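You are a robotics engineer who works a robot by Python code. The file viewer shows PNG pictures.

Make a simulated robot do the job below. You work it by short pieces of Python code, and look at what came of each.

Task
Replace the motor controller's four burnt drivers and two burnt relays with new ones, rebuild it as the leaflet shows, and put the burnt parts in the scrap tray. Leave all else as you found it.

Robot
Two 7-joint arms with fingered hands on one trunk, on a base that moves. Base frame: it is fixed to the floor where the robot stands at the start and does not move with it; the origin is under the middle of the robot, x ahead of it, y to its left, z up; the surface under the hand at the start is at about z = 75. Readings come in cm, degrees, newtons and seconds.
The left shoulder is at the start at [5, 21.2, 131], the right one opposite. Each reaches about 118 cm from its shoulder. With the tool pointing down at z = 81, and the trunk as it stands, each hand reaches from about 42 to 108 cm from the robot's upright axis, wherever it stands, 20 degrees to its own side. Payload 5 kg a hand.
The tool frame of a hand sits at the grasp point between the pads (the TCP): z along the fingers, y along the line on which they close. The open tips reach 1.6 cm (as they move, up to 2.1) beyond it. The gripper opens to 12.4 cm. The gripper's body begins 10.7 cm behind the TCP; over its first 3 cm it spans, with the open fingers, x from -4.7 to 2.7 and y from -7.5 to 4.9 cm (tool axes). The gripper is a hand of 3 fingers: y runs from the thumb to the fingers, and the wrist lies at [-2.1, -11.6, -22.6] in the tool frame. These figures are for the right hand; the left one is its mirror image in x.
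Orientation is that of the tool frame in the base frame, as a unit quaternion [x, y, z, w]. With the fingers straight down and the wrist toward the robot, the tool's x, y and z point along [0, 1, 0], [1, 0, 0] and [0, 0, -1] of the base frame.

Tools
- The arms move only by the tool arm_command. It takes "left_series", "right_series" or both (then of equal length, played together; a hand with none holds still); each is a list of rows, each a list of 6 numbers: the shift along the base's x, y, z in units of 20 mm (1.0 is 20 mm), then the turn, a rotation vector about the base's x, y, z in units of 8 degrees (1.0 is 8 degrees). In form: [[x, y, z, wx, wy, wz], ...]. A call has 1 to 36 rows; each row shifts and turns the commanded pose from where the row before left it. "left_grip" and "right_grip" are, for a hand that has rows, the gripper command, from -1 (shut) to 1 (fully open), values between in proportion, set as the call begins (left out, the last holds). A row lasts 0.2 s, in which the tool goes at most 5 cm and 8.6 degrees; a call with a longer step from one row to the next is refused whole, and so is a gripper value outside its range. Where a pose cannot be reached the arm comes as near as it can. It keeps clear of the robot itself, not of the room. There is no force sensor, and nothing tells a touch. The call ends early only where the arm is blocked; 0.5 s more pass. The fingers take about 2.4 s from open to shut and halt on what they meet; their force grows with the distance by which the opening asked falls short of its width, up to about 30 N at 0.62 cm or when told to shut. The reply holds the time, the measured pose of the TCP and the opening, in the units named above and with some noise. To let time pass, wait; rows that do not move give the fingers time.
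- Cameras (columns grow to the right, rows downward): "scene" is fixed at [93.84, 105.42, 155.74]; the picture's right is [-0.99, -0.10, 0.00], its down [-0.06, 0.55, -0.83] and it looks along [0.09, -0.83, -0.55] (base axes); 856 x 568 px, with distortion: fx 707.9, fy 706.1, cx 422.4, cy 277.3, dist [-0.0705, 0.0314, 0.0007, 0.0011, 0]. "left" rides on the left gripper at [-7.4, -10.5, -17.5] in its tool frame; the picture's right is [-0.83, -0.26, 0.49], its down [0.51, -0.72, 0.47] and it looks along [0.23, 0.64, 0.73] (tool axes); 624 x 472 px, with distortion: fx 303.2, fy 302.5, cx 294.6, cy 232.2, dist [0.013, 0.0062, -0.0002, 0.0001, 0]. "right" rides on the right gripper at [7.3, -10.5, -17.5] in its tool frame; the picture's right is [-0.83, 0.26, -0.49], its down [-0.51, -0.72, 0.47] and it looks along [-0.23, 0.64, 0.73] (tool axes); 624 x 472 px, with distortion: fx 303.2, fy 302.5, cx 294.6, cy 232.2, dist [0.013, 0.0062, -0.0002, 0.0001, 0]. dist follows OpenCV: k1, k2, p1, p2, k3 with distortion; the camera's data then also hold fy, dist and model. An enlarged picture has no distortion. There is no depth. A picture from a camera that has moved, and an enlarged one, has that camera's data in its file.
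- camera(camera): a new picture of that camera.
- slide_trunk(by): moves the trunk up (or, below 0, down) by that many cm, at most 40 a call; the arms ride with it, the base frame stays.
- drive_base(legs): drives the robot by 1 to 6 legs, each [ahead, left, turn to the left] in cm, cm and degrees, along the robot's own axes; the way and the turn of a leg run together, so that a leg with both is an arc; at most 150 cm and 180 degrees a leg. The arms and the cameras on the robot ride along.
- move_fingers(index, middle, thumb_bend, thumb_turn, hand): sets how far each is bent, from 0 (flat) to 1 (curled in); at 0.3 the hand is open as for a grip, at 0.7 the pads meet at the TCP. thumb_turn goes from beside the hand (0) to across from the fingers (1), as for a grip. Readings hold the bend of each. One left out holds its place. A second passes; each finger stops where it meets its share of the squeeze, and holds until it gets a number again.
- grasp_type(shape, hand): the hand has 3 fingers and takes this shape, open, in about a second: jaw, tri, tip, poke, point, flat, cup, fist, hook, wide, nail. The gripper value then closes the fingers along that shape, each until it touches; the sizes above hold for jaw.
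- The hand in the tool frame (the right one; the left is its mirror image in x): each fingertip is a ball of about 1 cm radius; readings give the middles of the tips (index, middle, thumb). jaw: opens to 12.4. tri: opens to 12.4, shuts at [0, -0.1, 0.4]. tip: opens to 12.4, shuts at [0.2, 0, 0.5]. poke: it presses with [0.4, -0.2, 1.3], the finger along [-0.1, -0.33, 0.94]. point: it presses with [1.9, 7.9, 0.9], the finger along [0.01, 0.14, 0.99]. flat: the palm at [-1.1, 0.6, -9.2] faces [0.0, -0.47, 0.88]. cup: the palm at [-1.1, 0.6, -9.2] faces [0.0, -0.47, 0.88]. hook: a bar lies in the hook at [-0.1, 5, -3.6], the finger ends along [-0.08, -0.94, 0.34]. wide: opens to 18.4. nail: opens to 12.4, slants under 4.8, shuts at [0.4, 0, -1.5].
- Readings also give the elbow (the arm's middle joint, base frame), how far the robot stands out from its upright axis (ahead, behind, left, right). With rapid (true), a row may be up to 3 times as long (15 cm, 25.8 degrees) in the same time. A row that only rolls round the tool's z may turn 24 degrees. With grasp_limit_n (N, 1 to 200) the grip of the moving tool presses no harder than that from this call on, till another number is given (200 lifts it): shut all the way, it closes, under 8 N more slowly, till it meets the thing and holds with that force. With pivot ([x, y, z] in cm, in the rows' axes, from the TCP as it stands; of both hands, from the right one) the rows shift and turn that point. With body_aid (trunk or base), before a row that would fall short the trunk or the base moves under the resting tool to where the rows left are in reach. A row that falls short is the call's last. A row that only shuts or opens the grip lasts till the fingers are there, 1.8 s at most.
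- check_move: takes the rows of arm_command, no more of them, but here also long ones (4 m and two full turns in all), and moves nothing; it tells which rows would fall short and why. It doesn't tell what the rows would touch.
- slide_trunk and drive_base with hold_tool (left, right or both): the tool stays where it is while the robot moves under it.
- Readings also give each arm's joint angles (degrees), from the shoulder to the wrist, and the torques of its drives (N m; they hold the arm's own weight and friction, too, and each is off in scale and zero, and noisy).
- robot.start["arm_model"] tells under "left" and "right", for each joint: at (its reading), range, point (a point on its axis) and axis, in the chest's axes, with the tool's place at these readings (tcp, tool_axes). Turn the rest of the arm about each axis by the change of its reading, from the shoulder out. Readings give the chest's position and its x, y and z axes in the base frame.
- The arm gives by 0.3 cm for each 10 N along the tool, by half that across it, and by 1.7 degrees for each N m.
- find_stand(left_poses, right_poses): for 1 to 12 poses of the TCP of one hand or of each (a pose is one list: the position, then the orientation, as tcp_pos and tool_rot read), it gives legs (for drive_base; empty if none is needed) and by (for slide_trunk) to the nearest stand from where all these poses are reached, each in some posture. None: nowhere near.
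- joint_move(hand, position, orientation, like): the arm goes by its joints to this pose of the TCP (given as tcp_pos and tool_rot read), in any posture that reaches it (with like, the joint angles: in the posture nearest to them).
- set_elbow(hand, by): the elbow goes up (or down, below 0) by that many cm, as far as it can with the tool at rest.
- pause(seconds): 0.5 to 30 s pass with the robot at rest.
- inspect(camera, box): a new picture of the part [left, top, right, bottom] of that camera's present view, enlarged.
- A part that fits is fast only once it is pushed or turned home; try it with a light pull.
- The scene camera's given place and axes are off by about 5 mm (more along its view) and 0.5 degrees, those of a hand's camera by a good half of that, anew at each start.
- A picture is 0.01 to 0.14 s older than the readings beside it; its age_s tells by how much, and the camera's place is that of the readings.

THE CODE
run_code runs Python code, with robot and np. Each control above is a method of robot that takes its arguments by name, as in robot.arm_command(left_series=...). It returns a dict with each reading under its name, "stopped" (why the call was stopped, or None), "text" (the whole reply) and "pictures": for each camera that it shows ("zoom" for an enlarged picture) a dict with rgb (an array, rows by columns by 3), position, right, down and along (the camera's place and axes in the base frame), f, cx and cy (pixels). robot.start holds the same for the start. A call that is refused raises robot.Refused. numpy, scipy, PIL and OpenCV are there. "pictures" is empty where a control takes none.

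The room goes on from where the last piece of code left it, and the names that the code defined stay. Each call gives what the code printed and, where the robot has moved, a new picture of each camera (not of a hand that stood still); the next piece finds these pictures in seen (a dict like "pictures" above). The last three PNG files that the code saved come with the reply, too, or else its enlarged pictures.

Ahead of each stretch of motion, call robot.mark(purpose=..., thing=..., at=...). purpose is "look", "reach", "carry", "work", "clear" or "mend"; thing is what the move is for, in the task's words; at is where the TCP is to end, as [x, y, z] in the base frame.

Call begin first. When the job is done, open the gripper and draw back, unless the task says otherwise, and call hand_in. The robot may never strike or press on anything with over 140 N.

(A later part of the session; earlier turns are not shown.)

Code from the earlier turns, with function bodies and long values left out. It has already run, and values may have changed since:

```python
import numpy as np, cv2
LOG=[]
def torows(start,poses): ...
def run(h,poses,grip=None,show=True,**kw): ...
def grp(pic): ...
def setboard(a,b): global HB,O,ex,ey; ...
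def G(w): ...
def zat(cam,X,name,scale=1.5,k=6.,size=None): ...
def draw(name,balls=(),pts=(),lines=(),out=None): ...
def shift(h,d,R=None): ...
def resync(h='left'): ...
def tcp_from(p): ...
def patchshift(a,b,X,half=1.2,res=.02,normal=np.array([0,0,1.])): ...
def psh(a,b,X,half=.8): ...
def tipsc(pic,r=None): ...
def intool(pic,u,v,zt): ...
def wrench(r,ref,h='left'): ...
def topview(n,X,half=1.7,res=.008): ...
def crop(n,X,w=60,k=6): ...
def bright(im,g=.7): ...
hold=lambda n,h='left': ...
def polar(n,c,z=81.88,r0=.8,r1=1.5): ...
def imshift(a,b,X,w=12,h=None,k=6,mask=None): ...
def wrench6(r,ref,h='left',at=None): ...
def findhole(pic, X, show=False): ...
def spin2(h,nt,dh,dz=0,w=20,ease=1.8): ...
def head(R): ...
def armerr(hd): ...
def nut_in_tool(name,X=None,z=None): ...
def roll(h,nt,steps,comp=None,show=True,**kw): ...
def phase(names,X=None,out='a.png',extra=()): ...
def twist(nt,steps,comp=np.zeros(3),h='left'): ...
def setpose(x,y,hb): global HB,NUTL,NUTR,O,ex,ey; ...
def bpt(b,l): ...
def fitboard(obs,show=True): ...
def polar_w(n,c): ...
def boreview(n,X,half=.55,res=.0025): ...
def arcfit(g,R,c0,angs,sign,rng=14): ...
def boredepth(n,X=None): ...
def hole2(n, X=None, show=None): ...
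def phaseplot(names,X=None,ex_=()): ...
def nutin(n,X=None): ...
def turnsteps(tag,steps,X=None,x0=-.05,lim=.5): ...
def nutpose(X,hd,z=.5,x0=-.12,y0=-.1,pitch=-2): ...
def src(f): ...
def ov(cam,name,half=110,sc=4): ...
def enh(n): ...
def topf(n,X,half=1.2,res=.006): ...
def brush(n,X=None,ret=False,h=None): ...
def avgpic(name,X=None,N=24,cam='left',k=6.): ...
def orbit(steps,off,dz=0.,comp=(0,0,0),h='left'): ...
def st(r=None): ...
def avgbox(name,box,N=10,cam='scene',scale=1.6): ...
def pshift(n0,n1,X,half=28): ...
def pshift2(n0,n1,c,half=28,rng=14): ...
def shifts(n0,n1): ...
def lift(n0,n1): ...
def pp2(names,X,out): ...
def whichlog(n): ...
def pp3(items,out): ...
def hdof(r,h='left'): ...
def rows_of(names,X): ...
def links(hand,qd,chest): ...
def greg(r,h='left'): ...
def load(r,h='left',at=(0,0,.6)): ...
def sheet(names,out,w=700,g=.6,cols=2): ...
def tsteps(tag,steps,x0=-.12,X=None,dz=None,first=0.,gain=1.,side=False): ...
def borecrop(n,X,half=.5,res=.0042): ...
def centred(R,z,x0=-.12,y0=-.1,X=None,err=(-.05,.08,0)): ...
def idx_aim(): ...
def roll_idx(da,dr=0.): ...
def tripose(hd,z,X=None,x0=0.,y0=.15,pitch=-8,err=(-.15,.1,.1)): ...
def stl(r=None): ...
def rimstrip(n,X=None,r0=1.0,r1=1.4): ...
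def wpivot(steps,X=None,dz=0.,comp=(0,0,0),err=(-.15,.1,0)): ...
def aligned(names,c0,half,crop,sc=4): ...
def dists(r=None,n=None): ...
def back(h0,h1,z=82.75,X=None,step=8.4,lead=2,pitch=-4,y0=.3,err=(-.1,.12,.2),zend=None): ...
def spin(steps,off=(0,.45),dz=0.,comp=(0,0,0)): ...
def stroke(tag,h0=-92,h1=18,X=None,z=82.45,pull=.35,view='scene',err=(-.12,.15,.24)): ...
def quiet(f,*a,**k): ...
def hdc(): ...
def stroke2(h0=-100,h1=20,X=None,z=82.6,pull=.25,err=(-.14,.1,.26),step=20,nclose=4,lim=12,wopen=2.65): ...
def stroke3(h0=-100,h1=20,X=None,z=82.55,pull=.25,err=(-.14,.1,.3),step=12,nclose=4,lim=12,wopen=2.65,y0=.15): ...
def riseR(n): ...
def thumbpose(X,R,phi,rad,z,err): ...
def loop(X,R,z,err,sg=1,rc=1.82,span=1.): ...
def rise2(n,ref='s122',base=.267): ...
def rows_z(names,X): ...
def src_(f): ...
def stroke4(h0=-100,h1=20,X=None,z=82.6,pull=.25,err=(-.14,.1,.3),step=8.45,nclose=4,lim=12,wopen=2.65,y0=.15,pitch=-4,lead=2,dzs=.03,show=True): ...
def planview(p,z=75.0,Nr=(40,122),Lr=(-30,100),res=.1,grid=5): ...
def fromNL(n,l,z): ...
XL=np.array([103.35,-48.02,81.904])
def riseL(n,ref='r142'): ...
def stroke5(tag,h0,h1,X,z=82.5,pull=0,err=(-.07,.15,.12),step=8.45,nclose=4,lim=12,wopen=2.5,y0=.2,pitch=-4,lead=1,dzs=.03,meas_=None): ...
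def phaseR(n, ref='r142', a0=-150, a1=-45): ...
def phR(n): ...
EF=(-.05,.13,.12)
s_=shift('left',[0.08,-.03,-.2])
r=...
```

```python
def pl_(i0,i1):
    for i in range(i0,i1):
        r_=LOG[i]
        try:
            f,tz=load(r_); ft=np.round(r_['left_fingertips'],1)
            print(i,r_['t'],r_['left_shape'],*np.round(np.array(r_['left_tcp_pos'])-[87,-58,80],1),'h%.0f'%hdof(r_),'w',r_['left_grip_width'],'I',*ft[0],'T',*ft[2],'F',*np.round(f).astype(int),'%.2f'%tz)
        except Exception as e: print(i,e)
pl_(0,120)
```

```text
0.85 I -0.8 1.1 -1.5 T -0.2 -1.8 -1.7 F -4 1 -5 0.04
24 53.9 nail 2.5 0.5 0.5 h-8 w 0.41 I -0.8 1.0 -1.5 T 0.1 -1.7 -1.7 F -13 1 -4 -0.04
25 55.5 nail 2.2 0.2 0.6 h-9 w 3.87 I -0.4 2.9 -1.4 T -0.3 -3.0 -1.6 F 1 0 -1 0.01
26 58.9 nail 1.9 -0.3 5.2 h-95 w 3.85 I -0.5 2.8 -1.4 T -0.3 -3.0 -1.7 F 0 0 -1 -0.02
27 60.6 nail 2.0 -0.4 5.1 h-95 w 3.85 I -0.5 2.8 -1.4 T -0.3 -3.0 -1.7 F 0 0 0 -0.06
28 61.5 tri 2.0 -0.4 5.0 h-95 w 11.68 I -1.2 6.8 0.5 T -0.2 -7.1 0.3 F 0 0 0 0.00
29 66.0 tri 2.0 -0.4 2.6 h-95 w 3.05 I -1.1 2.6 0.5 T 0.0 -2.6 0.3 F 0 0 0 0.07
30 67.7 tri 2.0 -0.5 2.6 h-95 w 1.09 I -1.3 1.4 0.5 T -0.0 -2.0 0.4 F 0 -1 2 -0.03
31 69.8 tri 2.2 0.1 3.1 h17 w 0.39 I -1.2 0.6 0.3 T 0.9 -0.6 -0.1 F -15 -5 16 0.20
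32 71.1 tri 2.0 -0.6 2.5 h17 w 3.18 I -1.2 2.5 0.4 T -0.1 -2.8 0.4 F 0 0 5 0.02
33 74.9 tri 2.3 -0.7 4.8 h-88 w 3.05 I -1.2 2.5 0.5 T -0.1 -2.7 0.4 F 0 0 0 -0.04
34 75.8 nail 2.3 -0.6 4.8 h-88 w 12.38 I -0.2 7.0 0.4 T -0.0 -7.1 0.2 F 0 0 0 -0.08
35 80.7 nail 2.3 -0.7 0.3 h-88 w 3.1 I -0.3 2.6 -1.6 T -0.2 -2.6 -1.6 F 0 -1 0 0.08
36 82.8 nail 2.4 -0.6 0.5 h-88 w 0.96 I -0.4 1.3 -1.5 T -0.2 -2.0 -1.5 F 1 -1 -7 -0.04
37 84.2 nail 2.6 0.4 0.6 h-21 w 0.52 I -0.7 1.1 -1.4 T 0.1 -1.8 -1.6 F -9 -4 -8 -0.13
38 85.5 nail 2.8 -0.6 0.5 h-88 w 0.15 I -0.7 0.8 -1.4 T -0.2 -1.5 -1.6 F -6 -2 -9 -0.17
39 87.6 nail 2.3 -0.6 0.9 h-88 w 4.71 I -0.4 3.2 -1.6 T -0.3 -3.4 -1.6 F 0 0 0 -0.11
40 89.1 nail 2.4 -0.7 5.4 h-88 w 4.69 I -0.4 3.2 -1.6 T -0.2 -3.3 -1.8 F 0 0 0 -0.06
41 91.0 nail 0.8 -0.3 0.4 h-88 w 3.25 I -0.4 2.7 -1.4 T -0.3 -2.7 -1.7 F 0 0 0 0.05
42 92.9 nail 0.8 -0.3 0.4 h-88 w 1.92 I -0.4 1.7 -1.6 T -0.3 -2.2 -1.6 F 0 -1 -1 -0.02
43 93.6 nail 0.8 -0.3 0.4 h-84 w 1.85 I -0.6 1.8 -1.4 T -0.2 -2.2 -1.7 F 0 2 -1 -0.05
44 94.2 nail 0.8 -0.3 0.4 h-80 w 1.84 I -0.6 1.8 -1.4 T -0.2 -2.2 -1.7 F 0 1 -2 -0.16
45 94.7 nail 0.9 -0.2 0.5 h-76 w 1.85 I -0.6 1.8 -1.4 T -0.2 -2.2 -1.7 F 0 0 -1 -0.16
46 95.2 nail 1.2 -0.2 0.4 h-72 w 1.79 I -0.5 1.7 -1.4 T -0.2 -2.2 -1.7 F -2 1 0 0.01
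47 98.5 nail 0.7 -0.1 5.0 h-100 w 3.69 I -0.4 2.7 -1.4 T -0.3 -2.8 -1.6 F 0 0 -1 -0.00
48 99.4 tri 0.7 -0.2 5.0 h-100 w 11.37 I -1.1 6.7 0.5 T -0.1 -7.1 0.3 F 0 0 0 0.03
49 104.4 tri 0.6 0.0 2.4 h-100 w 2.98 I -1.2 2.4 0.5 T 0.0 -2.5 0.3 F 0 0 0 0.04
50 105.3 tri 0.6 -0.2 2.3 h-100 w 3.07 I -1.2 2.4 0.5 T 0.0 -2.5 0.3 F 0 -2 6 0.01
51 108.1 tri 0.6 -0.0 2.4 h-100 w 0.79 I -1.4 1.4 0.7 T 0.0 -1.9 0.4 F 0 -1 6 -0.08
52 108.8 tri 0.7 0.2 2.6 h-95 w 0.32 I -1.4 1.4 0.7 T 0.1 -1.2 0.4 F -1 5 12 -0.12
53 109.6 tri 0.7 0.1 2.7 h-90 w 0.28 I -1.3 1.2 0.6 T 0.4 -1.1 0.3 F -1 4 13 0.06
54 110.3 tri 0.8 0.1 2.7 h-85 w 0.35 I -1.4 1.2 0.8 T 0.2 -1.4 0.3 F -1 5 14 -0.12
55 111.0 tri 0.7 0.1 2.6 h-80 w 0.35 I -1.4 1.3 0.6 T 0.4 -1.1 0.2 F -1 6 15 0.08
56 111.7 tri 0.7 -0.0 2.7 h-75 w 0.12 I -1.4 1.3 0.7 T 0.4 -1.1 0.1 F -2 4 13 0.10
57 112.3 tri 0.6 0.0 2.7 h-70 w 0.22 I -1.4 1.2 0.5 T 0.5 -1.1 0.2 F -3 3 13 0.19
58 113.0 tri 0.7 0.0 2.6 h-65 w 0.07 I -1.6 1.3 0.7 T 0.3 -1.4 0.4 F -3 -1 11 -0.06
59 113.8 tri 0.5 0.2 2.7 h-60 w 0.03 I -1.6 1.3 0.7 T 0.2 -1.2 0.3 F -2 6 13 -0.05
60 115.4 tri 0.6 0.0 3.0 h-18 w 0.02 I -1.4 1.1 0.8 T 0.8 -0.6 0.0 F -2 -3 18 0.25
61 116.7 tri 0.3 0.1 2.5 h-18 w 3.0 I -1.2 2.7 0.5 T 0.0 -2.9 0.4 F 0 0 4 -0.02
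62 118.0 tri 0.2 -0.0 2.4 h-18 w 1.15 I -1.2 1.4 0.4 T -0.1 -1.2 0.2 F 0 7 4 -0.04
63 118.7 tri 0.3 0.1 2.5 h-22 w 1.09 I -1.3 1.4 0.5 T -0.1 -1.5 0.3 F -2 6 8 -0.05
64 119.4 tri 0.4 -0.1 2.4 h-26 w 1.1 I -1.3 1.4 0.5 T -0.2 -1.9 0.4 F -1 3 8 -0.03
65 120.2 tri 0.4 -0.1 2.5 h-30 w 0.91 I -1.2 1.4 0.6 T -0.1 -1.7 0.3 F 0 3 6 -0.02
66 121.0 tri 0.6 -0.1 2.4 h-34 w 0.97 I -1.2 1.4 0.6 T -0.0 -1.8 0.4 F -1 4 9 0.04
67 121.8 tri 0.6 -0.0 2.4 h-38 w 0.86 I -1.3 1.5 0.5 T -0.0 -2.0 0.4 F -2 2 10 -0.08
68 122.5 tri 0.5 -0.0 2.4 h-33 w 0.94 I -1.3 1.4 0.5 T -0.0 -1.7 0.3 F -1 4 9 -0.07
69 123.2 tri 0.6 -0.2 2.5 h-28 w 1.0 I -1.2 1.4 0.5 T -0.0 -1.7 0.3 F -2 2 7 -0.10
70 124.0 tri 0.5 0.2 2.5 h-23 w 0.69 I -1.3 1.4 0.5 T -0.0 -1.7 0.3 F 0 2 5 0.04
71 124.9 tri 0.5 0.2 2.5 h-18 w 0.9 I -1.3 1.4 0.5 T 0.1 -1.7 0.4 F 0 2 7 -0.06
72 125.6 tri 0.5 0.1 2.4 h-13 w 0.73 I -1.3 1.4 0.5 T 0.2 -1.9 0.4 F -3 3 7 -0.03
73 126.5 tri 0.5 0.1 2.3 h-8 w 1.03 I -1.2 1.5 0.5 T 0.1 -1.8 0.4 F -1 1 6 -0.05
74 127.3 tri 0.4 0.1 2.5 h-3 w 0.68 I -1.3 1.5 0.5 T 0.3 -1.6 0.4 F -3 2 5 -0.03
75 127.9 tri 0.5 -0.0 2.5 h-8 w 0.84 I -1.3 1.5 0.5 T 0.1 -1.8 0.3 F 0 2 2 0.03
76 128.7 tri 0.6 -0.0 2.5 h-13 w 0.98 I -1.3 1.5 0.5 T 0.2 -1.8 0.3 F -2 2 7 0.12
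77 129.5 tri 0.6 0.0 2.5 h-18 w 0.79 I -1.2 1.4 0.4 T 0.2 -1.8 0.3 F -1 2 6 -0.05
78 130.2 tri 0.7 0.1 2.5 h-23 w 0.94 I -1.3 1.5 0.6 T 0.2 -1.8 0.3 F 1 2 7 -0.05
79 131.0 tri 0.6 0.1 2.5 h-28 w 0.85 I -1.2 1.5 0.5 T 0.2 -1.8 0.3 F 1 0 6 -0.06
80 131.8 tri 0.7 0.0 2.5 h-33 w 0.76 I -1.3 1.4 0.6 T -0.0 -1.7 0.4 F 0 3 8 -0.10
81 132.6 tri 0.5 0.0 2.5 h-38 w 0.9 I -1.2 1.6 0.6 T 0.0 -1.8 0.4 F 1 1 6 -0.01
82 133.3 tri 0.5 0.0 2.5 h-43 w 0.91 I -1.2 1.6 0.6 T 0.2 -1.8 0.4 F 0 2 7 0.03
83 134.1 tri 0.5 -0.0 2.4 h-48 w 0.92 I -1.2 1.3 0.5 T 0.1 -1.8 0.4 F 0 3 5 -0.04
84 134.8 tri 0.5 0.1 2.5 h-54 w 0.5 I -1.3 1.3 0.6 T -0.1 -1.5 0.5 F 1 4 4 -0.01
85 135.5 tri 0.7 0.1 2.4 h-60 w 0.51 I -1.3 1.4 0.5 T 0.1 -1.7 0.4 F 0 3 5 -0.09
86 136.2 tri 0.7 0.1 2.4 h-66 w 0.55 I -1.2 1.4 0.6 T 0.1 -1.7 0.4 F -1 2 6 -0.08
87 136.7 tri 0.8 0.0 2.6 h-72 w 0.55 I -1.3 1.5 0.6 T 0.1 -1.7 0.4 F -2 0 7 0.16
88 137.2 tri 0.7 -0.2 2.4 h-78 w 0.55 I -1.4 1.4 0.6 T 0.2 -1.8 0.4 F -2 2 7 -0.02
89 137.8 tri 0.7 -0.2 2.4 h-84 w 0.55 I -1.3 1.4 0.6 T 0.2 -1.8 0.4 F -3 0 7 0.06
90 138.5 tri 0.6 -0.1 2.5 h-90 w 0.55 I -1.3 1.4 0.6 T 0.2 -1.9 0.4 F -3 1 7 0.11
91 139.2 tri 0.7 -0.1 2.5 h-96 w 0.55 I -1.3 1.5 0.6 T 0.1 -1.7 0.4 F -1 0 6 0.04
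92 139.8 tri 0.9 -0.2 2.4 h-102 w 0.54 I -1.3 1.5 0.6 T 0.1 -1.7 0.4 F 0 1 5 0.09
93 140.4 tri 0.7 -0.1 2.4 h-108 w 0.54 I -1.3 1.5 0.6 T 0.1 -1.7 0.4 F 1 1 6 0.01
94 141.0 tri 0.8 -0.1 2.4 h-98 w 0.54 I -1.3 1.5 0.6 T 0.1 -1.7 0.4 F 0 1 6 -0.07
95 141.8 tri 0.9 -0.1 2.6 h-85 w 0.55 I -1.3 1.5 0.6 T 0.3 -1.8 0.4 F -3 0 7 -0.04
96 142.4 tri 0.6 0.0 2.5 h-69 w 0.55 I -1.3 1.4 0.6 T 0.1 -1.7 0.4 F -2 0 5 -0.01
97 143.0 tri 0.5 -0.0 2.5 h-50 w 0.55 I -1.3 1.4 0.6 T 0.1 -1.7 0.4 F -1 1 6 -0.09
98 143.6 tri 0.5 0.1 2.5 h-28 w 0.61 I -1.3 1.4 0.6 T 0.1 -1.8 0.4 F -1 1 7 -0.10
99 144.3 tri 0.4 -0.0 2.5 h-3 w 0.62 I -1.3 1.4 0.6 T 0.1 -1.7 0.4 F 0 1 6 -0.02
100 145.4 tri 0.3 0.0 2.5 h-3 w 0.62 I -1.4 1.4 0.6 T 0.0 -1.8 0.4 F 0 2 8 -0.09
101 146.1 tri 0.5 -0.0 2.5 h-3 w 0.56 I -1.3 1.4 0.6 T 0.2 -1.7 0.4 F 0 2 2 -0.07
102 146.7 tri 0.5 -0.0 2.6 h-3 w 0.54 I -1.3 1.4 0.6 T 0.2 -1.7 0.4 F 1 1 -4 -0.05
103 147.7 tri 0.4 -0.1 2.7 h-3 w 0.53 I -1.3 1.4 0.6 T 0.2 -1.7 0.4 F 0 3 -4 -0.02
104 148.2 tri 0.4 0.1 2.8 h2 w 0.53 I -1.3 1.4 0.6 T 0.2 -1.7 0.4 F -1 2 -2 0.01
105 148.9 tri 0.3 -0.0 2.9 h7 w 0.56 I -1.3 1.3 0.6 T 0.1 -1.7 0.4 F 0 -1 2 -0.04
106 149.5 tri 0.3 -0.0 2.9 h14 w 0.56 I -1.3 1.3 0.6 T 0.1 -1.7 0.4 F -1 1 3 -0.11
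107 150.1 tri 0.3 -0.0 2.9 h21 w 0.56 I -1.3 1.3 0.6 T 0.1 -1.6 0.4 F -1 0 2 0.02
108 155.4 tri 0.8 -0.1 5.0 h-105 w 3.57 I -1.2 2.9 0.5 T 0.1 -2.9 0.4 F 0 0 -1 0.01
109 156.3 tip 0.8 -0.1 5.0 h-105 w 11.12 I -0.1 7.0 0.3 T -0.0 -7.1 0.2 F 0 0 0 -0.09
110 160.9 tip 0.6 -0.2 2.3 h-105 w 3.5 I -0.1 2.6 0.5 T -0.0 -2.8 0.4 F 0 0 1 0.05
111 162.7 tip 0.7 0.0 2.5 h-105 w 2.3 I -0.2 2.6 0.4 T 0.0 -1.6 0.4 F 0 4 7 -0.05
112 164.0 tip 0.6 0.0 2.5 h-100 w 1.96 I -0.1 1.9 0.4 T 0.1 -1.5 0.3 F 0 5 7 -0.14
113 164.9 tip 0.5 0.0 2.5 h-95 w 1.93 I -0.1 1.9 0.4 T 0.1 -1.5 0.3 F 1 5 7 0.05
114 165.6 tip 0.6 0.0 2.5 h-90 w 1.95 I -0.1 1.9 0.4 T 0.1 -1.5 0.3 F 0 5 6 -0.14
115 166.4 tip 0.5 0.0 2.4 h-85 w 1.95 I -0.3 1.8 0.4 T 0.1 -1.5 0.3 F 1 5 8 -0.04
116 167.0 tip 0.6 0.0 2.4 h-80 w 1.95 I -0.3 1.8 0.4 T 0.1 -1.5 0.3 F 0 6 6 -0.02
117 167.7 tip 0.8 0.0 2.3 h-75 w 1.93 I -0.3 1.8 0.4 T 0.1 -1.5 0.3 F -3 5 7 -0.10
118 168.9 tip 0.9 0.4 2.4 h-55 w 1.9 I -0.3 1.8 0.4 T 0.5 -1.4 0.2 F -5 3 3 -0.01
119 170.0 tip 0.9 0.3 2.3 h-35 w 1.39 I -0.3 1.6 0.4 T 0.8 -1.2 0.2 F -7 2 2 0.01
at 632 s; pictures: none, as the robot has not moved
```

```python
pl_(120,215)
```

```text
2.6 0.5 T 0.0 -2.9 0.4 F -3 0 4 -0.08
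121 175.4 tip 0.4 0.1 2.5 h22 w 1.11 I -0.3 1.5 0.5 T -0.0 -1.7 0.4 F 1 1 1 -0.00
122 176.5 tip 0.6 -0.1 2.5 h2 w 1.15 I -0.3 1.5 0.5 T -0.0 -1.7 0.4 F -1 2 3 0.01
123 177.4 tip 0.7 0.1 2.5 h-18 w 1.15 I -0.3 1.5 0.5 T -0.0 -1.7 0.4 F -1 1 7 -0.10
124 178.5 tip 0.6 -0.1 2.4 h-38 w 1.18 I -0.3 1.5 0.5 T -0.0 -1.7 0.4 F 0 1 2 -0.12
125 179.7 tip 1.1 0.1 2.5 h-58 w 1.0 I -0.3 1.4 0.5 T 0.2 -1.7 0.3 F -5 0 4 0.19
126 180.8 tip 1.3 -0.1 2.5 h-78 w 0.99 I -0.3 1.4 0.5 T 0.4 -1.4 0.2 F -10 -1 3 0.06
127 182.8 tip 0.8 -0.2 2.4 h-78 w 3.04 I -0.2 2.4 0.5 T -0.0 -2.8 0.3 F 0 0 0 -0.02
128 184.9 tip 0.7 -0.1 2.4 h-78 w 1.67 I -0.2 1.7 0.4 T 0.2 -1.4 0.2 F -1 4 4 -0.08
129 185.6 tip 0.6 -0.1 2.5 h-78 w 1.64 I -0.2 1.7 0.4 T 0.2 -1.5 0.2 F -2 3 -1 -0.12
130 186.3 tip 0.7 -0.0 2.6 h-78 w 1.63 I -0.2 1.7 0.4 T 0.2 -1.5 0.2 F -2 2 -5 -0.04
131 187.0 tip 0.5 -0.2 3.2 h-68 w 1.27 I -0.4 1.3 0.3 T 0.2 -0.9 0.2 F 0 1 5 0.01
132 187.8 tip 0.6 -0.1 3.2 h-58 w 1.28 I -0.4 1.2 0.3 T 0.2 -0.9 0.2 F 0 2 5 -0.01
133 188.6 tip 0.7 0.0 3.3 h-48 w 1.31 I -0.4 1.2 0.3 T 0.2 -0.9 0.2 F 1 0 6 -0.08
134 189.3 tip 0.8 0.0 3.3 h-38 w 1.31 I -0.4 1.1 0.2 T 0.3 -1.0 0.2 F -2 4 7 0.04
135 190.1 tip 0.7 0.0 3.4 h-28 w 1.31 I -0.4 1.1 0.2 T 0.4 -1.0 0.2 F -3 1 7 0.05
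136 190.8 tip 0.8 -0.0 3.3 h-18 w 1.3 I -0.4 1.1 0.2 T 0.7 -0.9 0.2 F -4 3 6 0.05
137 193.6 tip 0.7 -0.3 2.3 h-80 w 3.15 I -0.0 2.6 0.6 T -0.0 -2.7 0.4 F 0 0 0 -0.01
138 195.5 tip 0.6 0.1 2.5 h-80 w 1.5 I -0.2 2.5 0.5 T 0.1 -1.6 0.4 F -1 6 8 0.09
139 196.5 tip 1.2 0.4 2.4 h-70 w 1.3 I -0.3 1.6 0.4 T 0.6 -0.9 0.3 F -9 2 3 -0.10
140 198.3 tip 0.2 -0.1 2.5 h-72 w 2.85 I -0.2 2.6 0.4 T 0.0 -2.6 0.3 F 0 1 2 -0.08
141 200.6 tip -0.1 -0.4 2.6 h-72 w 0.61 I -0.4 1.1 0.6 T -0.3 -1.6 0.3 F 10 -1 2 -0.08
142 201.4 tip -0.2 -0.6 2.5 h-67 w 0.57 I -0.4 0.9 0.5 T -0.4 -1.4 0.3 F 12 -1 2 0.02
143 204.8 tip 0.9 -0.1 2.6 h-105 w 3.0 I -0.2 2.4 0.6 T -0.0 -2.7 0.4 F 0 0 0 -0.06
144 206.8 tip 0.6 -0.2 2.6 h-105 w 1.52 I -0.3 1.6 0.5 T -0.0 -1.8 0.3 F 0 -1 0 -0.09
145 207.6 tip 0.5 -0.2 2.6 h-95 w 1.41 I -0.3 1.6 0.5 T -0.0 -1.6 0.2 F 0 -1 0 -0.06
146 208.4 tip 0.5 -0.1 2.5 h-85 w 1.49 I -0.3 1.6 0.5 T 0.1 -1.8 0.2 F 2 -1 -2 -0.19
147 209.3 tip 0.7 -0.2 2.6 h-75 w 1.4 I -0.3 1.6 0.5 T 0.1 -1.8 0.2 F -2 -1 -1 -0.00
148 210.2 tip 0.6 -0.2 2.5 h-65 w 1.38 I -0.2 1.5 0.5 T -0.0 -1.9 0.4 F -1 1 0 0.02
149 211.0 tip 0.6 -0.2 2.5 h-55 w 1.29 I -0.4 1.4 0.5 T 0.2 -1.8 0.3 F 1 1 -1 0.06
150 212.0 tip 0.4 -0.2 2.5 h-45 w 1.37 I -0.4 1.5 0.6 T -0.2 -1.8 0.4 F 3 0 1 0.13
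151 212.9 tip 0.7 -0.1 2.5 h-35 w 1.31 I -0.4 1.5 0.6 T -0.1 -1.8 0.4 F 3 0 1 -0.01
152 213.8 tip 0.8 -0.1 2.6 h-25 w 1.2 I -0.3 1.6 0.6 T -0.0 -1.8 0.4 F 3 0 0 0.05
153 214.9 tip 0.7 0.1 2.5 h-15 w 1.11 I -0.4 1.4 0.5 T 0.2 -1.7 0.3 F -3 2 0 0.00
154 215.7 tip 0.6 -0.0 2.5 h-5 w 1.12 I -0.4 1.4 0.5 T 0.4 -1.7 0.4 F -5 1 1 0.08
155 216.6 tip 0.5 -0.1 2.5 h5 w 1.05 I -0.3 1.6 0.5 T 0.3 -1.9 0.4 F -1 1 0 0.01
156 217.4 tip 0.7 -0.2 2.5 h15 w 1.04 I -0.3 1.5 0.6 T 0.0 -2.0 0.4 F 5 0 -1 0.03
157 222.5 tip 0.7 -0.3 2.4 h-100 w 2.84 I -0.2 2.4 0.7 T -0.0 -2.6 0.3 F 0 0 0 0.04
158 224.6 tip 0.7 -0.3 2.5 h-100 w 1.16 I -0.2 1.5 0.6 T 0.0 -2.0 0.3 F 1 -3 1 -0.09
159 225.5 tip 0.8 -0.3 2.4 h-100 w 1.23 I -0.4 1.4 0.5 T -0.1 -1.8 0.3 F -1 -3 1 -0.03
160 226.2 tip 0.7 -0.2 2.4 h-95 w 1.21 I -0.4 1.4 0.6 T 0.0 -1.8 0.3 F 0 -3 0 -0.11
161 226.8 tip 0.6 -0.3 2.4 h-90 w 1.21 I -0.4 1.4 0.5 T 0.0 -1.8 0.4 F 1 -3 1 -0.14
162 227.6 tip 0.6 -0.3 2.4 h-80 w 1.17 I -0.4 1.2 0.5 T 0.3 -1.7 0.4 F 2 -3 -1 -0.15
163 228.3 tip 0.6 -0.4 2.4 h-71 w 1.14 I -0.5 1.4 0.6 T 0.5 -1.7 0.2 F 5 -2 1 0.13
164 228.9 tip 0.8 -0.2 2.5 h-70 w 1.13 I -0.3 1.4 0.6 T 0.1 -1.8 0.3 F -1 -5 4 -0.13
165 229.6 tip 1.8 0.0 2.5 h-70 w 0.95 I -0.3 0.9 0.4 T 0.3 -0.4 -0.2 F -14 -6 9 -0.21
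166 232.1 tip 0.5 -0.3 2.6 h-108 w 3.06 I -0.1 2.4 0.5 T 0.0 -2.6 0.3 F 0 0 0 -0.01
167 232.6 tip 0.0 -0.3 2.6 h-108 w 3.06 I -0.1 2.4 0.5 T 0.0 -2.6 0.3 F 0 0 1 0.04
168 234.5 tip 0.4 -0.0 2.5 h-108 w 2.2 I -0.2 2.0 0.6 T 0.0 -2.1 0.3 F 0 0 0 -0.01
169 235.0 tip 0.3 -0.2 2.4 h-108 w 2.32 I -0.3 2.0 0.4 T 0.0 -2.1 0.3 F -1 0 4 -0.06
170 235.7 tip 0.6 0.0 2.4 h-103 w 2.0 I -0.3 1.6 0.4 T 0.0 -1.7 0.3 F -3 -1 3 0.10
171 236.4 tip 0.2 0.1 2.4 h-98 w 1.64 I -0.4 1.6 0.5 T 0.0 -1.7 0.3 F -2 -2 2 -0.16
172 237.3 tip 0.1 0.0 2.4 h-88 w 1.49 I -0.2 1.6 0.4 T 0.2 -1.8 0.4 F 1 -1 6 0.08
173 238.2 tip 0.3 -0.1 2.5 h-78 w 1.36 I -0.3 1.6 0.5 T 0.2 -1.8 0.4 F 1 -1 4 -0.00
174 239.1 tip 0.3 -0.0 2.4 h-68 w 1.11 I -0.3 1.5 0.5 T 0.2 -1.8 0.3 F 2 -3 5 0.00
175 240.0 tip 0.8 0.3 2.4 h-58 w 0.89 I -0.3 1.5 0.6 T 0.2 -1.6 0.4 F -7 -1 7 -0.08
176 242.7 tip 0.1 -0.1 2.5 h-105 w 3.01 I -0.1 2.6 0.5 T 0.1 -2.7 0.4 F 0 0 0 -0.01
177 244.0 tip 0.3 -0.1 2.5 h-105 w 2.17 I -0.2 2.0 0.5 T 0.0 -2.2 0.3 F 0 0 -1 -0.02
178 245.7 tip 0.3 -0.2 2.5 h-105 w 2.15 I -0.2 2.0 0.5 T 0.0 -2.2 0.3 F 0 -1 -1 0.01
179 246.4 tip 0.2 -0.2 2.5 h-97 w 2.12 I -0.2 2.0 0.5 T 0.0 -2.2 0.3 F -1 -2 -1 0.01
180 247.2 tip 0.3 -0.2 2.4 h-89 w 1.99 I -0.2 1.8 0.5 T -0.0 -2.1 0.4 F 0 1 0 -0.05
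181 247.8 tip 0.3 -0.1 2.5 h-81 w 1.85 I -0.2 1.7 0.4 T -0.0 -2.1 0.2 F 0 0 -1 -0.00
182 248.5 tip 0.0 -0.2 2.5 h-73 w 1.74 I -0.2 1.6 0.6 T 0.2 -2.1 0.3 F -1 0 0 -0.02
183 249.3 fingers 0.0 -0.2 2.5 h-73 w 2.3 I -0.2 1.6 0.6 T -0.2 -2.1 0.2 F 1 1 0 0.12
184 249.9 fingers 0.3 -0.2 2.4 h-73 w 2.33 I -0.3 1.6 0.5 T -1.0 -2.2 0.2 F 3 -1 0 -0.00
185 251.2 fingers 0.4 -0.3 2.5 h-73 w 1.81 I -0.6 1.3 0.5 T -1.0 -2.1 0.5 F 1 -3 2 0.01
186 252.5 fingers 0.5 -0.1 2.4 h-73 w 4.72 I -0.8 2.9 0.5 T -1.2 -3.4 0.5 F 0 1 1 -0.03
187 254.1 fingers 0.7 -0.1 2.4 h-106 w 4.83 I -0.8 2.9 0.5 T -1.2 -3.4 0.5 F 0 0 0 0.08
188 258.5 fingers 1.2 -0.5 2.5 h-106 w 4.85 I -0.8 2.9 0.5 T -1.2 -3.4 0.5 F 0 0 1 -0.04
189 259.8 fingers 1.3 -0.4 2.5 h-106 w 1.92 I -1.0 1.8 0.4 T -1.7 -1.6 0.4 F -1 4 3 0.04
190 260.9 fingers 0.8 -0.1 2.3 h-85 w 0.96 I -1.0 1.5 0.5 T -2.3 -0.5 0.1 F 7 2 1 0.01
191 262.3 fingers 1.2 -0.0 2.5 h-85 w 4.79 I -0.9 2.9 0.5 T -0.8 -3.4 0.4 F 0 0 0 0.02
192 264.0 tip 0.2 0.0 2.4 h-105 w 3.06 I -0.2 2.3 0.5 T -0.0 -2.2 0.3 F 0 0 0 -0.01
193 266.0 tip 0.2 -0.0 2.4 h-105 w 1.87 I -0.4 1.6 0.4 T 0.0 -1.8 0.3 F 0 2 0 -0.07
194 267.9 tip 0.1 -0.5 2.5 h5 w 1.73 I -0.4 1.6 0.4 T 0.0 -1.8 0.3 F 7 2 0 0.03
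195 271.7 tip 0.1 -0.0 2.6 h-105 w 3.39 I -0.1 2.6 0.5 T 0.0 -2.9 0.4 F 0 0 0 -0.01
196 274.0 tip 0.3 -0.1 2.5 h-105 w 1.23 I -0.4 1.5 0.5 T 0.0 -1.7 0.4 F 0 1 0 -0.04
197 275.5 tip 0.4 0.3 2.4 h-19 w 1.24 I -0.2 1.4 0.3 T 0.6 -1.7 0.3 F -7 2 0 -0.06
198 278.6 tip 0.0 -0.1 2.5 h-105 w 3.59 I -0.1 2.7 0.5 T 0.0 -2.8 0.3 F 0 0 -1 -0.01
199 279.5 tip 0.3 -0.3 5.2 h-100 w 3.59 I -0.2 2.6 0.5 T 0.0 -2.8 0.3 F 0 0 0 -0.03
200 280.9 tip 0.3 -0.2 5.2 h-100 w 3.59 I -0.2 2.6 0.5 T 0.0 -2.8 0.3 F 0 0 0 -0.04
201 281.8 nail 0.2 -0.2 5.2 h-100 w 10.9 I -0.0 7.0 0.3 T 0.0 -7.1 0.2 F 0 0 0 0.01
202 285.4 nail 0.2 -0.2 5.2 h-100 w 3.3 I -0.5 2.8 -1.4 T -0.3 -2.7 -1.7 F 0 0 0 -0.04
203 286.8 nail 0.5 -0.2 0.4 h-100 w 3.3 I -0.5 2.8 -1.4 T -0.3 -2.7 -1.7 F 0 1 1 0.06
204 289.0 nail 0.3 -0.4 0.2 h-100 w 1.07 I -0.6 1.3 -1.3 T -0.2 -1.9 -1.8 F 2 -2 2 -0.04
205 289.7 nail 0.4 -0.4 0.4 h-100 w 0.89 I -0.6 1.3 -1.3 T -0.3 -1.8 -1.6 F 2 -3 -7 0.04
206 290.1 nail 0.4 -0.4 0.5 h-100 w 0.84 I -0.6 1.3 -1.3 T -0.3 -1.8 -1.6 F 3 -2 -9 0.05
207 290.5 nail 0.4 -0.3 0.5 h-100 w 0.8 I -0.6 1.3 -1.3 T -0.3 -1.8 -1.6 F 2 -2 -11 0.02
208 291.0 nail 0.5 -0.4 0.7 h-92 w 0.72 I -0.6 1.3 -1.3 T -0.1 -1.9 -1.6 F 2 -2 -14 0.10
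209 291.9 nail 0.6 -0.4 0.6 h-82 w 0.75 I -0.6 1.2 -1.4 T 0.0 -2.0 -1.6 F 1 -2 -7 0.10
210 292.7 nail 0.5 -0.5 0.5 h-72 w 0.79 I -0.6 1.2 -1.4 T -0.0 -1.9 -1.6 F 4 -1 -9 0.23
211 293.6 nail 0.4 -0.4 0.6 h-62 w 0.76 I -0.6 1.2 -1.4 T -0.4 -1.9 -1.6 F 6 -3 -9 0.24
212 294.4 nail 0.5 -0.4 0.5 h-62 w 0.86 I -0.6 1.2 -1.4 T -0.6 -1.9 -1.6 F 11 -2 -1 0.27
213 295.2 nail 0.7 -0.2 0.6 h-48 w 0.93 I -0.6 1.2 -1.4 T -0.4 -2.0 -1.6 F 9 -1 -3 0.15
214 296.0 nail 0.8 -0.4 0.5 h-58 w 0.99 I -0.6 1.2 -1.4 T -0.6 -2.0 -1.6 F 8 1 -1 0.05
at 632 s; pictures: none, as the robot has not moved
```

```python
pl_(215,294)
```

```text
215 296.7 nail 0.9 -0.2 0.5 h-68 w 1.07 I -0.6 1.4 -1.4 T -0.5 -2.0 -1.6 F 5 0 1 -0.01
216 297.3 nail 0.9 -0.2 0.4 h-68 w 1.1 I -0.6 1.4 -1.4 T -0.4 -2.0 -1.6 F 3 1 7 -0.07
217 298.1 nail 0.9 -0.3 0.3 h-58 w 1.16 I -0.6 1.3 -1.5 T -0.1 -2.2 -1.6 F 4 1 7 -0.14
218 298.8 nail 0.9 -0.2 0.3 h-48 w 1.2 I -0.6 1.3 -1.5 T 0.1 -2.1 -1.6 F 3 1 7 0.10
219 301.6 nail 0.8 -0.5 1.3 h-102 w 3.61 I -0.4 2.8 -1.5 T -0.1 -2.8 -1.6 F 1 0 0 -0.07
220 303.9 nail 1.0 -0.6 1.3 h-102 w 1.49 I -0.5 1.6 -1.4 T -0.3 -2.2 -1.5 F -1 -1 2 -0.05
221 304.7 nail 1.0 -0.6 1.3 h-93 w 1.39 I -0.5 1.6 -1.4 T 0.0 -2.1 -1.6 F 0 -3 4 -0.12
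222 305.5 nail 1.1 -0.5 1.4 h-82 w 1.4 I -0.5 1.6 -1.4 T 0.0 -2.1 -1.6 F -1 -2 5 0.08
223 306.3 nail 1.4 -0.4 1.5 h-82 w 1.35 I -0.8 1.6 -1.4 T -0.2 -2.1 -1.6 F -5 -3 5 -0.06
224 307.2 nail 1.1 -0.2 1.3 h-72 w 1.31 I -0.8 1.6 -1.4 T 0.1 -2.1 -1.6 F -3 -3 6 -0.02
225 308.0 nail 1.1 -0.2 1.4 h-62 w 1.27 I -0.8 1.6 -1.4 T 0.1 -2.1 -1.6 F -3 -4 4 -0.10
226 308.7 nail 1.4 -0.3 1.3 h-72 w 1.29 I -0.7 1.6 -1.4 T -0.4 -2.1 -1.6 F -6 -2 7 -0.07
227 309.5 nail 1.5 -0.3 1.4 h-82 w 1.3 I -0.7 1.6 -1.4 T -0.6 -2.2 -1.6 F -8 -2 4 -0.10
228 310.3 nail 1.5 -0.5 1.4 h-92 w 1.26 I -0.7 1.6 -1.3 T -0.9 -2.1 -1.6 F -9 -2 4 -0.20
229 311.1 nail 1.3 -0.5 1.5 h-101 w 1.21 I -0.7 1.6 -1.3 T -1.0 -2.0 -1.5 F -7 0 7 -0.05
230 312.7 nail 1.1 -0.7 1.1 h-102 w 3.52 I -0.5 2.6 -1.4 T -0.2 -2.9 -1.6 F 0 0 0 -0.04
231 315.6 nail 16.7 10.0 2.8 h-38 w 3.47 I -0.5 2.6 -1.4 T -0.2 -2.9 -1.6 F 0 0 1 -0.10
232 316.8 nail 16.8 10.2 0.3 h-38 w 3.47 I -0.5 2.6 -1.4 T -0.2 -2.9 -1.6 F 0 0 0 0.04
233 319.8 nail 16.8 10.3 0.4 h-38 w 1.76 I -0.4 1.8 -1.4 T -0.3 -2.3 -1.8 F 0 -1 1 -0.07
234 320.5 nail 16.7 10.2 0.6 h-38 w 1.62 I -0.4 1.8 -1.4 T -0.2 -2.2 -1.6 F 0 0 -7 0.08
235 321.2 nail 16.9 10.3 1.3 h-38 w 1.54 I -0.5 1.5 -1.5 T -0.4 -2.2 -1.7 F -2 -2 0 -0.04
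236 323.3 nail 16.8 10.3 0.2 h-38 w 3.36 I -0.4 2.6 -1.5 T -0.3 -2.6 -1.6 F 0 -2 2 -0.05
237 324.8 nail 16.8 10.2 0.3 h-38 w 2.16 I -0.7 1.7 -1.4 T -0.3 -2.4 -1.6 F -1 -2 3 0.00
238 326.1 nail 16.9 10.3 0.2 h-38 w 1.75 I -0.6 1.6 -1.5 T -0.3 -2.3 -1.7 F -2 -1 3 -0.08
239 327.2 nail 17.0 10.4 0.3 h-38 w 1.49 I -1.4 1.4 -1.5 T -0.1 -2.2 -1.6 F -4 -1 2 -0.15
240 329.3 nail 16.8 10.3 0.4 h-38 w 3.18 I -0.4 2.7 -1.4 T -0.3 -2.7 -1.6 F 0 -1 8 -0.07
241 331.0 nail 17.1 10.3 0.4 h-38 w 2.45 I -0.5 2.0 -1.4 T -0.2 -2.6 -1.6 F -1 -5 8 -0.14
242 333.6 nail 16.9 10.3 0.2 h-38 w 1.77 I -0.6 1.6 -1.6 T -0.3 -2.2 -1.7 F -1 -1 6 -0.03
243 334.6 nail 17.1 10.6 0.3 h-38 w 1.51 I -0.7 1.6 -1.5 T -0.2 -2.2 -1.7 F -2 -5 -8 -0.06
244 335.1 nail 17.1 10.6 0.4 h-38 w 1.51 I -0.8 1.6 -1.4 T -0.2 -2.2 -1.7 F -2 -6 -11 -0.04
245 335.6 nail 17.1 10.4 0.6 h-38 w 1.49 I -0.8 1.6 -1.4 T -0.2 -2.2 -1.7 F -2 -6 -12 -0.13
246 336.3 nail 17.1 10.6 0.7 h-38 w 1.16 I -0.4 1.5 -1.4 T -0.4 -2.1 -1.6 F -1 -3 -12 -0.04
247 337.6 nail 16.8 10.3 0.7 h-38 w 4.04 I -0.4 2.9 -1.5 T -0.3 -3.2 -1.6 F 0 -1 -1 0.02
248 339.9 nail 0.5 -0.3 5.2 h-52 w 3.65 I -0.5 2.8 -1.4 T -0.2 -2.9 -1.6 F 0 1 1 -0.01
249 340.8 tip 0.5 -0.2 5.2 h-52 w 11.06 I -0.0 7.0 0.2 T -0.1 -7.1 0.2 F 0 0 0 0.01
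250 343.4 tip 0.5 -0.3 5.2 h-52 w 3.11 I -0.1 2.5 0.5 T 0.0 -2.7 0.4 F 0 0 0 -0.00
251 344.9 tip 0.9 -0.1 2.3 h-52 w 3.22 I -0.2 2.5 0.5 T 0.0 -2.7 0.4 F 0 0 0 0.05
252 346.1 tip 0.5 -0.2 2.3 h-52 w 2.74 I -0.3 1.7 0.2 T 0.1 -1.9 0.1 F 0 3 4 -0.00
253 348.3 tip 0.5 -0.2 2.3 h-52 w 1.82 I -0.3 1.5 0.3 T -0.2 -1.8 0.3 F 3 3 4 -0.03
254 349.0 tip 0.6 -0.2 2.4 h-47 w 1.82 I -0.3 1.5 0.3 T -0.1 -1.8 0.2 F 4 2 5 0.01
255 349.9 tip 1.1 0.1 2.4 h-42 w 1.76 I -0.3 1.4 0.4 T 0.1 -1.7 0.3 F -2 3 1 -0.12
256 350.5 tip 1.0 0.2 2.2 h-37 w 1.59 I -0.3 1.4 0.4 T 0.4 -1.5 0.4 F -5 1 2 0.01
257 351.3 tip 1.0 0.1 2.3 h-32 w 1.06 I -0.3 1.3 0.5 T 0.6 -1.5 0.3 F -11 1 7 -0.02
258 352.1 tip 1.2 0.1 2.4 h-32 w 1.09 I -0.3 1.3 0.4 T 0.7 -1.4 0.2 F -10 1 5 -0.03
259 353.6 tip 1.0 0.3 2.5 h-32 w 1.1 I -0.3 1.3 0.4 T 0.7 -1.2 0.2 F -9 -1 3 0.08
260 355.5 tip 0.5 0.0 2.4 h-32 w 3.06 I -0.2 2.4 0.5 T 0.1 -2.7 0.4 F 0 -1 -1 0.06
261 357.9 tip 0.6 0.1 2.5 h-32 w 2.26 I -0.2 2.0 0.5 T 0.0 -2.1 0.3 F -1 -1 0 0.00
262 358.6 tip 0.5 0.0 2.5 h-21 w 2.26 I -0.2 2.0 0.5 T 0.1 -2.0 0.3 F 0 0 0 0.00
263 359.3 tip 0.5 0.1 2.4 h-2 w 2.1 I -0.2 2.0 0.5 T 0.1 -2.0 0.4 F -1 0 1 -0.05
264 360.0 tip 0.3 -0.1 2.5 h21 w 2.43 I -0.2 2.2 0.6 T -0.1 -2.1 0.3 F 0 1 1 -0.02
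265 362.1 tip 1.0 0.2 2.6 h21 w 3.29 I -0.2 2.4 0.5 T 0.0 -2.8 0.3 F 0 5 1 0.02
266 362.8 tip 1.0 0.2 2.6 h21 w 3.35 I -0.2 2.3 0.4 T 0.1 -2.9 0.4 F 0 8 2 0.05
267 363.9 tip 0.0 -0.3 2.5 h21 w 3.69 I -0.0 3.2 0.6 T -0.0 -2.8 0.4 F 1 3 3 -0.00
268 364.6 tip -0.2 -0.2 2.4 h21 w 3.82 I -0.1 2.8 0.5 T -0.0 -2.8 0.4 F 0 0 -1 -0.07
269 365.3 tip -0.3 -0.3 2.3 h21 w 3.67 I -0.1 2.8 0.5 T -0.0 -2.8 0.4 F 0 -2 0 -0.02
270 365.8 tip -0.4 -0.4 2.5 h21 w 3.42 I -0.1 2.8 0.5 T -0.0 -2.8 0.4 F 0 -1 -1 -0.06
271 366.5 tip -0.9 -0.5 2.6 h21 w 3.54 I -0.1 2.9 0.5 T -0.0 -2.8 0.4 F -1 -2 0 -0.07
272 367.2 tip -0.8 -0.4 2.5 h21 w 3.65 I -0.1 2.9 0.5 T -0.0 -2.8 0.4 F -1 -5 -1 -0.07
273 367.9 tip -0.8 -0.5 2.5 h21 w 3.65 I -0.1 2.9 0.5 T -0.0 -2.8 0.4 F -2 -7 -1 -0.10
274 368.3 tip -0.9 -0.4 2.6 h21 w 3.66 I -0.1 2.9 0.5 T -0.0 -2.8 0.4 F -1 -8 -1 -0.16
275 369.0 tip -0.9 -0.3 2.6 h21 w 3.55 I -0.1 2.9 0.5 T -0.0 -2.8 0.4 F -2 -8 0 -0.07
276 369.7 tip -1.0 -0.2 2.4 h21 w 3.42 I -0.1 2.8 0.6 T -0.0 -2.8 0.4 F -2 -8 -1 -0.07
277 370.4 tip -1.0 -0.2 2.4 h21 w 3.54 I -0.1 2.7 0.5 T -0.0 -2.8 0.4 F -2 -7 0 -0.04
278 371.1 tip -1.0 -0.1 2.4 h21 w 3.48 I -0.1 2.7 0.5 T -0.0 -2.8 0.4 F -2 -6 0 -0.09
279 371.8 tip -1.2 0.0 2.6 h21 w 3.42 I -0.1 2.9 0.6 T -0.0 -2.8 0.4 F -2 -7 0 -0.05
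280 376.0 tip 0.3 -0.4 5.3 h-105 w 3.34 I -0.2 2.6 0.5 T -0.0 -2.8 0.4 F 0 1 1 -0.01
281 376.9 tri 0.3 -0.4 5.3 h-105 w 11.63 I -1.1 7.1 0.4 T 0.0 -7.0 0.4 F 0 0 0 0.04
282 380.0 tri 0.6 0.2 2.7 h-105 w 3.06 I -1.1 2.5 0.5 T 0.0 -2.6 0.3 F 0 1 5 -0.03
283 384.8 tri 0.5 0.3 3.2 h-105 w 0.53 I -1.3 0.8 0.5 T 0.0 -0.7 0.1 F 1 0 15 -0.00
284 385.5 tri 0.5 0.2 3.2 h-100 w 0.48 I -1.3 0.8 0.4 T 0.2 -0.7 0.1 F 4 1 15 0.05
285 386.2 tri 0.5 0.1 3.3 h-93 w 0.43 I -1.3 0.8 0.4 T 0.2 -0.7 0.1 F 2 2 14 -0.06
286 387.0 tri 0.3 0.1 3.4 h-87 w 0.42 I -1.3 0.8 0.4 T 0.3 -0.6 0.1 F 3 0 14 -0.10
287 388.9 tri 0.6 0.0 2.8 h-87 w 2.53 I -1.2 2.2 0.5 T 0.0 -2.3 0.4 F 0 1 1 -0.06
288 391.2 tri 0.6 0.0 3.2 h-87 w 1.21 I -1.3 1.1 0.2 T -0.1 -0.8 0.0 F -1 0 11 -0.14
289 393.2 tri 0.4 0.3 2.5 h-87 w 2.37 I -1.2 2.3 0.5 T 0.0 -2.3 0.4 F 1 1 4 -0.03
290 396.1 tri 0.5 0.3 2.5 h-87 w 0.66 I -1.4 1.3 0.6 T -0.2 -1.4 0.3 F -1 0 4 -0.09
291 396.9 tri 0.4 0.3 2.5 h-82 w 0.5 I -1.3 1.2 0.6 T 0.0 -1.3 0.3 F 0 -1 1 -0.12
292 397.6 tri 0.4 0.1 2.6 h-77 w 0.52 I -1.3 1.1 0.6 T 0.2 -1.3 0.4 F -2 -2 1 -0.00
293 398.3 tri 0.3 0.2 2.5 h-69 w 0.44 I -1.3 1.1 0.6 T 0.2 -1.3 0.4 F 1 -1 3 -0.01
at 632 s; pictures: none, as the robot has not moved
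```

```python
pl_(0,26)
print(robot.start['text'][:3000])
```

```text
0 2.9 jaw -7.6 56.7 18.0 h0 w 12.34 I -0.9 7.1 0.4 T -0.0 -7.2 0.2 F 0 1 -1 -0.03
1 5.7 jaw -1.3 64.2 22.8 h-28 w 12.34 I -0.9 7.1 0.4 T -0.0 -7.2 0.2 F 0 1 0 0.07
2 8.4 jaw 1.7 7.3 22.8 h-70 w 12.34 I -0.9 7.1 0.4 T -0.0 -7.2 0.2 F 0 0 0 -0.01
3 9.3 tri 1.7 7.2 22.9 h-70 w 12.22 I -1.3 7.1 0.4 T -0.0 -7.2 0.2 F 0 1 0 0.00
4 11.6 tri 2.1 -0.6 6.5 h-100 w 3.81 I -1.2 2.8 0.5 T 0.0 -3.1 0.4 F 0 0 0 0.05
5 13.0 tri 2.0 -0.4 2.4 h-100 w 3.69 I -1.2 2.8 0.5 T -0.0 -3.0 0.4 F 0 0 2 -0.01
6 25.2 tri 2.0 -0.4 2.5 h-100 w 2.78 I -1.2 2.3 0.5 T -0.0 -2.1 0.3 F 0 1 0 -0.08
7 26.8 tri 2.0 -0.3 2.6 h-100 w 1.9 I -1.2 1.9 0.3 T 0.0 -1.7 0.3 F 1 4 0 0.05
8 29.2 tri 1.7 -0.1 2.5 h-20 w 1.77 I -1.3 2.0 0.4 T -0.2 -1.8 0.3 F -6 6 0 -0.03
9 30.7 tri 1.7 -0.1 3.4 h-20 w 1.51 I -1.1 1.3 0.2 T -0.2 -0.8 0.1 F -1 1 -1 -0.08
10 33.1 tri 2.0 -0.5 2.4 h-20 w 3.09 I -1.3 2.5 0.5 T -0.0 -2.6 0.3 F 0 1 0 -0.02
11 34.6 tri 2.0 -0.2 2.5 h-20 w 0.17 I -1.2 1.1 0.6 T -0.0 -1.8 0.4 F -2 1 10 -0.00
12 35.7 tri 1.7 -0.5 2.9 h-20 w 0.02 I -1.4 0.6 0.5 T 0.1 -0.7 0.1 F 2 4 6 -0.20
13 39.1 tri 1.9 -0.3 5.1 h-53 w 4.67 I -1.2 3.2 0.5 T 0.0 -3.4 0.2 F 0 1 0 -0.05
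14 40.0 nail 1.9 -0.3 5.1 h-53 w 12.24 I -0.0 7.0 0.4 T 0.0 -7.3 0.2 F 0 0 0 -0.02
15 42.3 nail 1.9 -0.3 5.0 h-53 w 3.51 I -0.4 2.7 -1.4 T -0.2 -2.9 -1.5 F 0 0 0 0.00
16 44.0 nail 2.3 -0.3 0.3 h-53 w 3.16 I -0.4 2.7 -1.4 T -0.3 -2.6 -1.6 F 0 -1 1 0.02
17 45.3 nail 2.3 -0.3 0.4 h-53 w 1.38 I -0.6 1.4 -1.4 T -0.1 -2.2 -1.6 F -2 -1 4 -0.06
18 46.4 nail 2.4 -0.4 0.4 h-53 w 0.97 I -0.6 1.3 -1.4 T -0.3 -1.8 -1.6 F 1 0 -5 -0.06
19 47.2 nail 2.3 -0.4 0.6 h-53 w 0.89 I -0.5 1.4 -1.4 T -0.3 -1.8 -1.6 F 2 0 -11 -0.02
20 49.3 nail 2.5 -0.1 0.5 h-31 w 0.98 I -0.6 1.1 -1.5 T -0.1 -1.9 -1.6 F -2 -2 -2 -0.20
21 50.6 nail 2.6 0.0 0.8 h-31 w 0.78 I -0.6 1.2 -1.4 T -0.1 -1.9 -1.6 F -2 0 -17 -0.01
22 51.8 nail 2.5 -0.1 0.6 h-31 w 0.88 I -0.6 1.2 -1.4 T -0.2 -1.9 -1.7 F -4 1 -4 0.05
23 52.5 nail 2.6 0.2 0.4 h-31 w 0.85 I -0.8 1.1 -1.5 T -0.2 -1.8 -1.7 F -4 1 -5 0.04
24 53.9 nail 2.5 0.5 0.5 h-8 w 0.41 I -0.8 1.0 -1.5 T 0.1 -1.7 -1.7 F -13 1 -4 -0.04
25 55.5 nail 2.2 0.2 0.6 h-9 w 3.87 I -0.4 2.9 -1.4 T -0.3 -3.0 -1.6 F 1 0 -1 0.01
t: 0.0
left_tcp_pos: [79.17, -1.35, 97.95]
left_tool_rot: [0.707, 0.707, 0.0, 0.0]
left_grip_width: 12.36
left_shape: jaw
left_bend: [0.3, 0.3, 0.3, 0.97]
left_fingertips: [[-0.9, 7.07, 0.38], [1.63, 7.25, 0.51], [-0.01, -7.24, 0.17]]
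left_joint angles: [68.8, 16.0, -46.2, 96.3, 19.6, -93.1, 46.1]
left_joint torques: [45.33, 0.62, 14.59, 11.04, -1.05, 0.04, -0.03]
left_elbow: [42.2, 31.94, 102.28]
right_tcp_pos: [60.04, -57.69, 100.18]
right_tool_rot: [0.707, 0.707, 0.0, 0.0]
right_grip_width: 12.39
right_shape: jaw
right_bend: [0.3, 0.3, 0.3, 0.97]
right_fingertips: [[0.93, 7.11, 0.36], [-1.53, 7.14, 0.54], [-0.08, -7.23, 0.22]]
right_joint angles: [-4.9, 79.4, 22.4, 110.1, 68.5, -55.3, 19.3]
right_joint torques: [19.74, 29.24, 23.78, 3.27, -0.06, 0.34, -0.47]
right_elbow: [4.83, -68.64, 123.1]
trunk travel left (down, up): [-49.8, 6.6]
robot x, y, heading: [0.17, 0.23, -0.2]
stands out: [88.9, 26.0, 40.7, 76.4]
chest position: [3.16, -0.03, 131.66]
chest axes: [[0.9403, 0.0, -0.3403], [0.0, 1.0, 0.0], [0.3403, 0.0, 0.9403]]
at 632 s; pictures: none, as the robot has not moved
```

```python
EF=(-.1,.12,.1)
ps=[tripose(-35,82.5,XL,0,.15,-2,EF)]*2+[tripose(-35,82.38,XL,0,.15,-2,EF)]
r=quiet(run,'left',ps,grip=G(2.4),grasp_limit_n=28,show=False); stl(); dists(n=XL); print(phR('r160'))
r=quiet(run,'left',hold(2)+[shift('left',[0,0,-.1])]*4,grip=-1,show=False); stl(); dists(n=XL); print(phR('r161'),r['left_bend'])
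zat('left',XL,'l161',1.,6)
```

```text
633.3 [103.09, -47.95, 82.36] hd -35 w 2.23 I -1.46 2.16 0.51 M 1.38 2.16 0.47 T 0.11 -2.27 0.26 F [-0.   0.6  0.6] el 122.93
   dist,z I M T [(2.47, 81.93), (2.31, 81.97), (2.51, 82.02)]
(11.3, 2.7)
634.8 [103.1, -47.73, 82.44] hd -35 w 1.57 I -1.22 1.66 0.35 M 1.2 1.53 0.41 T -0.05 -1.65 0.3 F [-0.8  2.2  1.4] el 122.58
   dist,z I M T [(1.72, 82.15), (1.75, 82.08), (2.01, 82.08)]
(11.3, 1.3) [0.66, 0.67, 0.65, 1.0]
at 635 s; pictures: scene, r160.png, r161.png, l161.png
```

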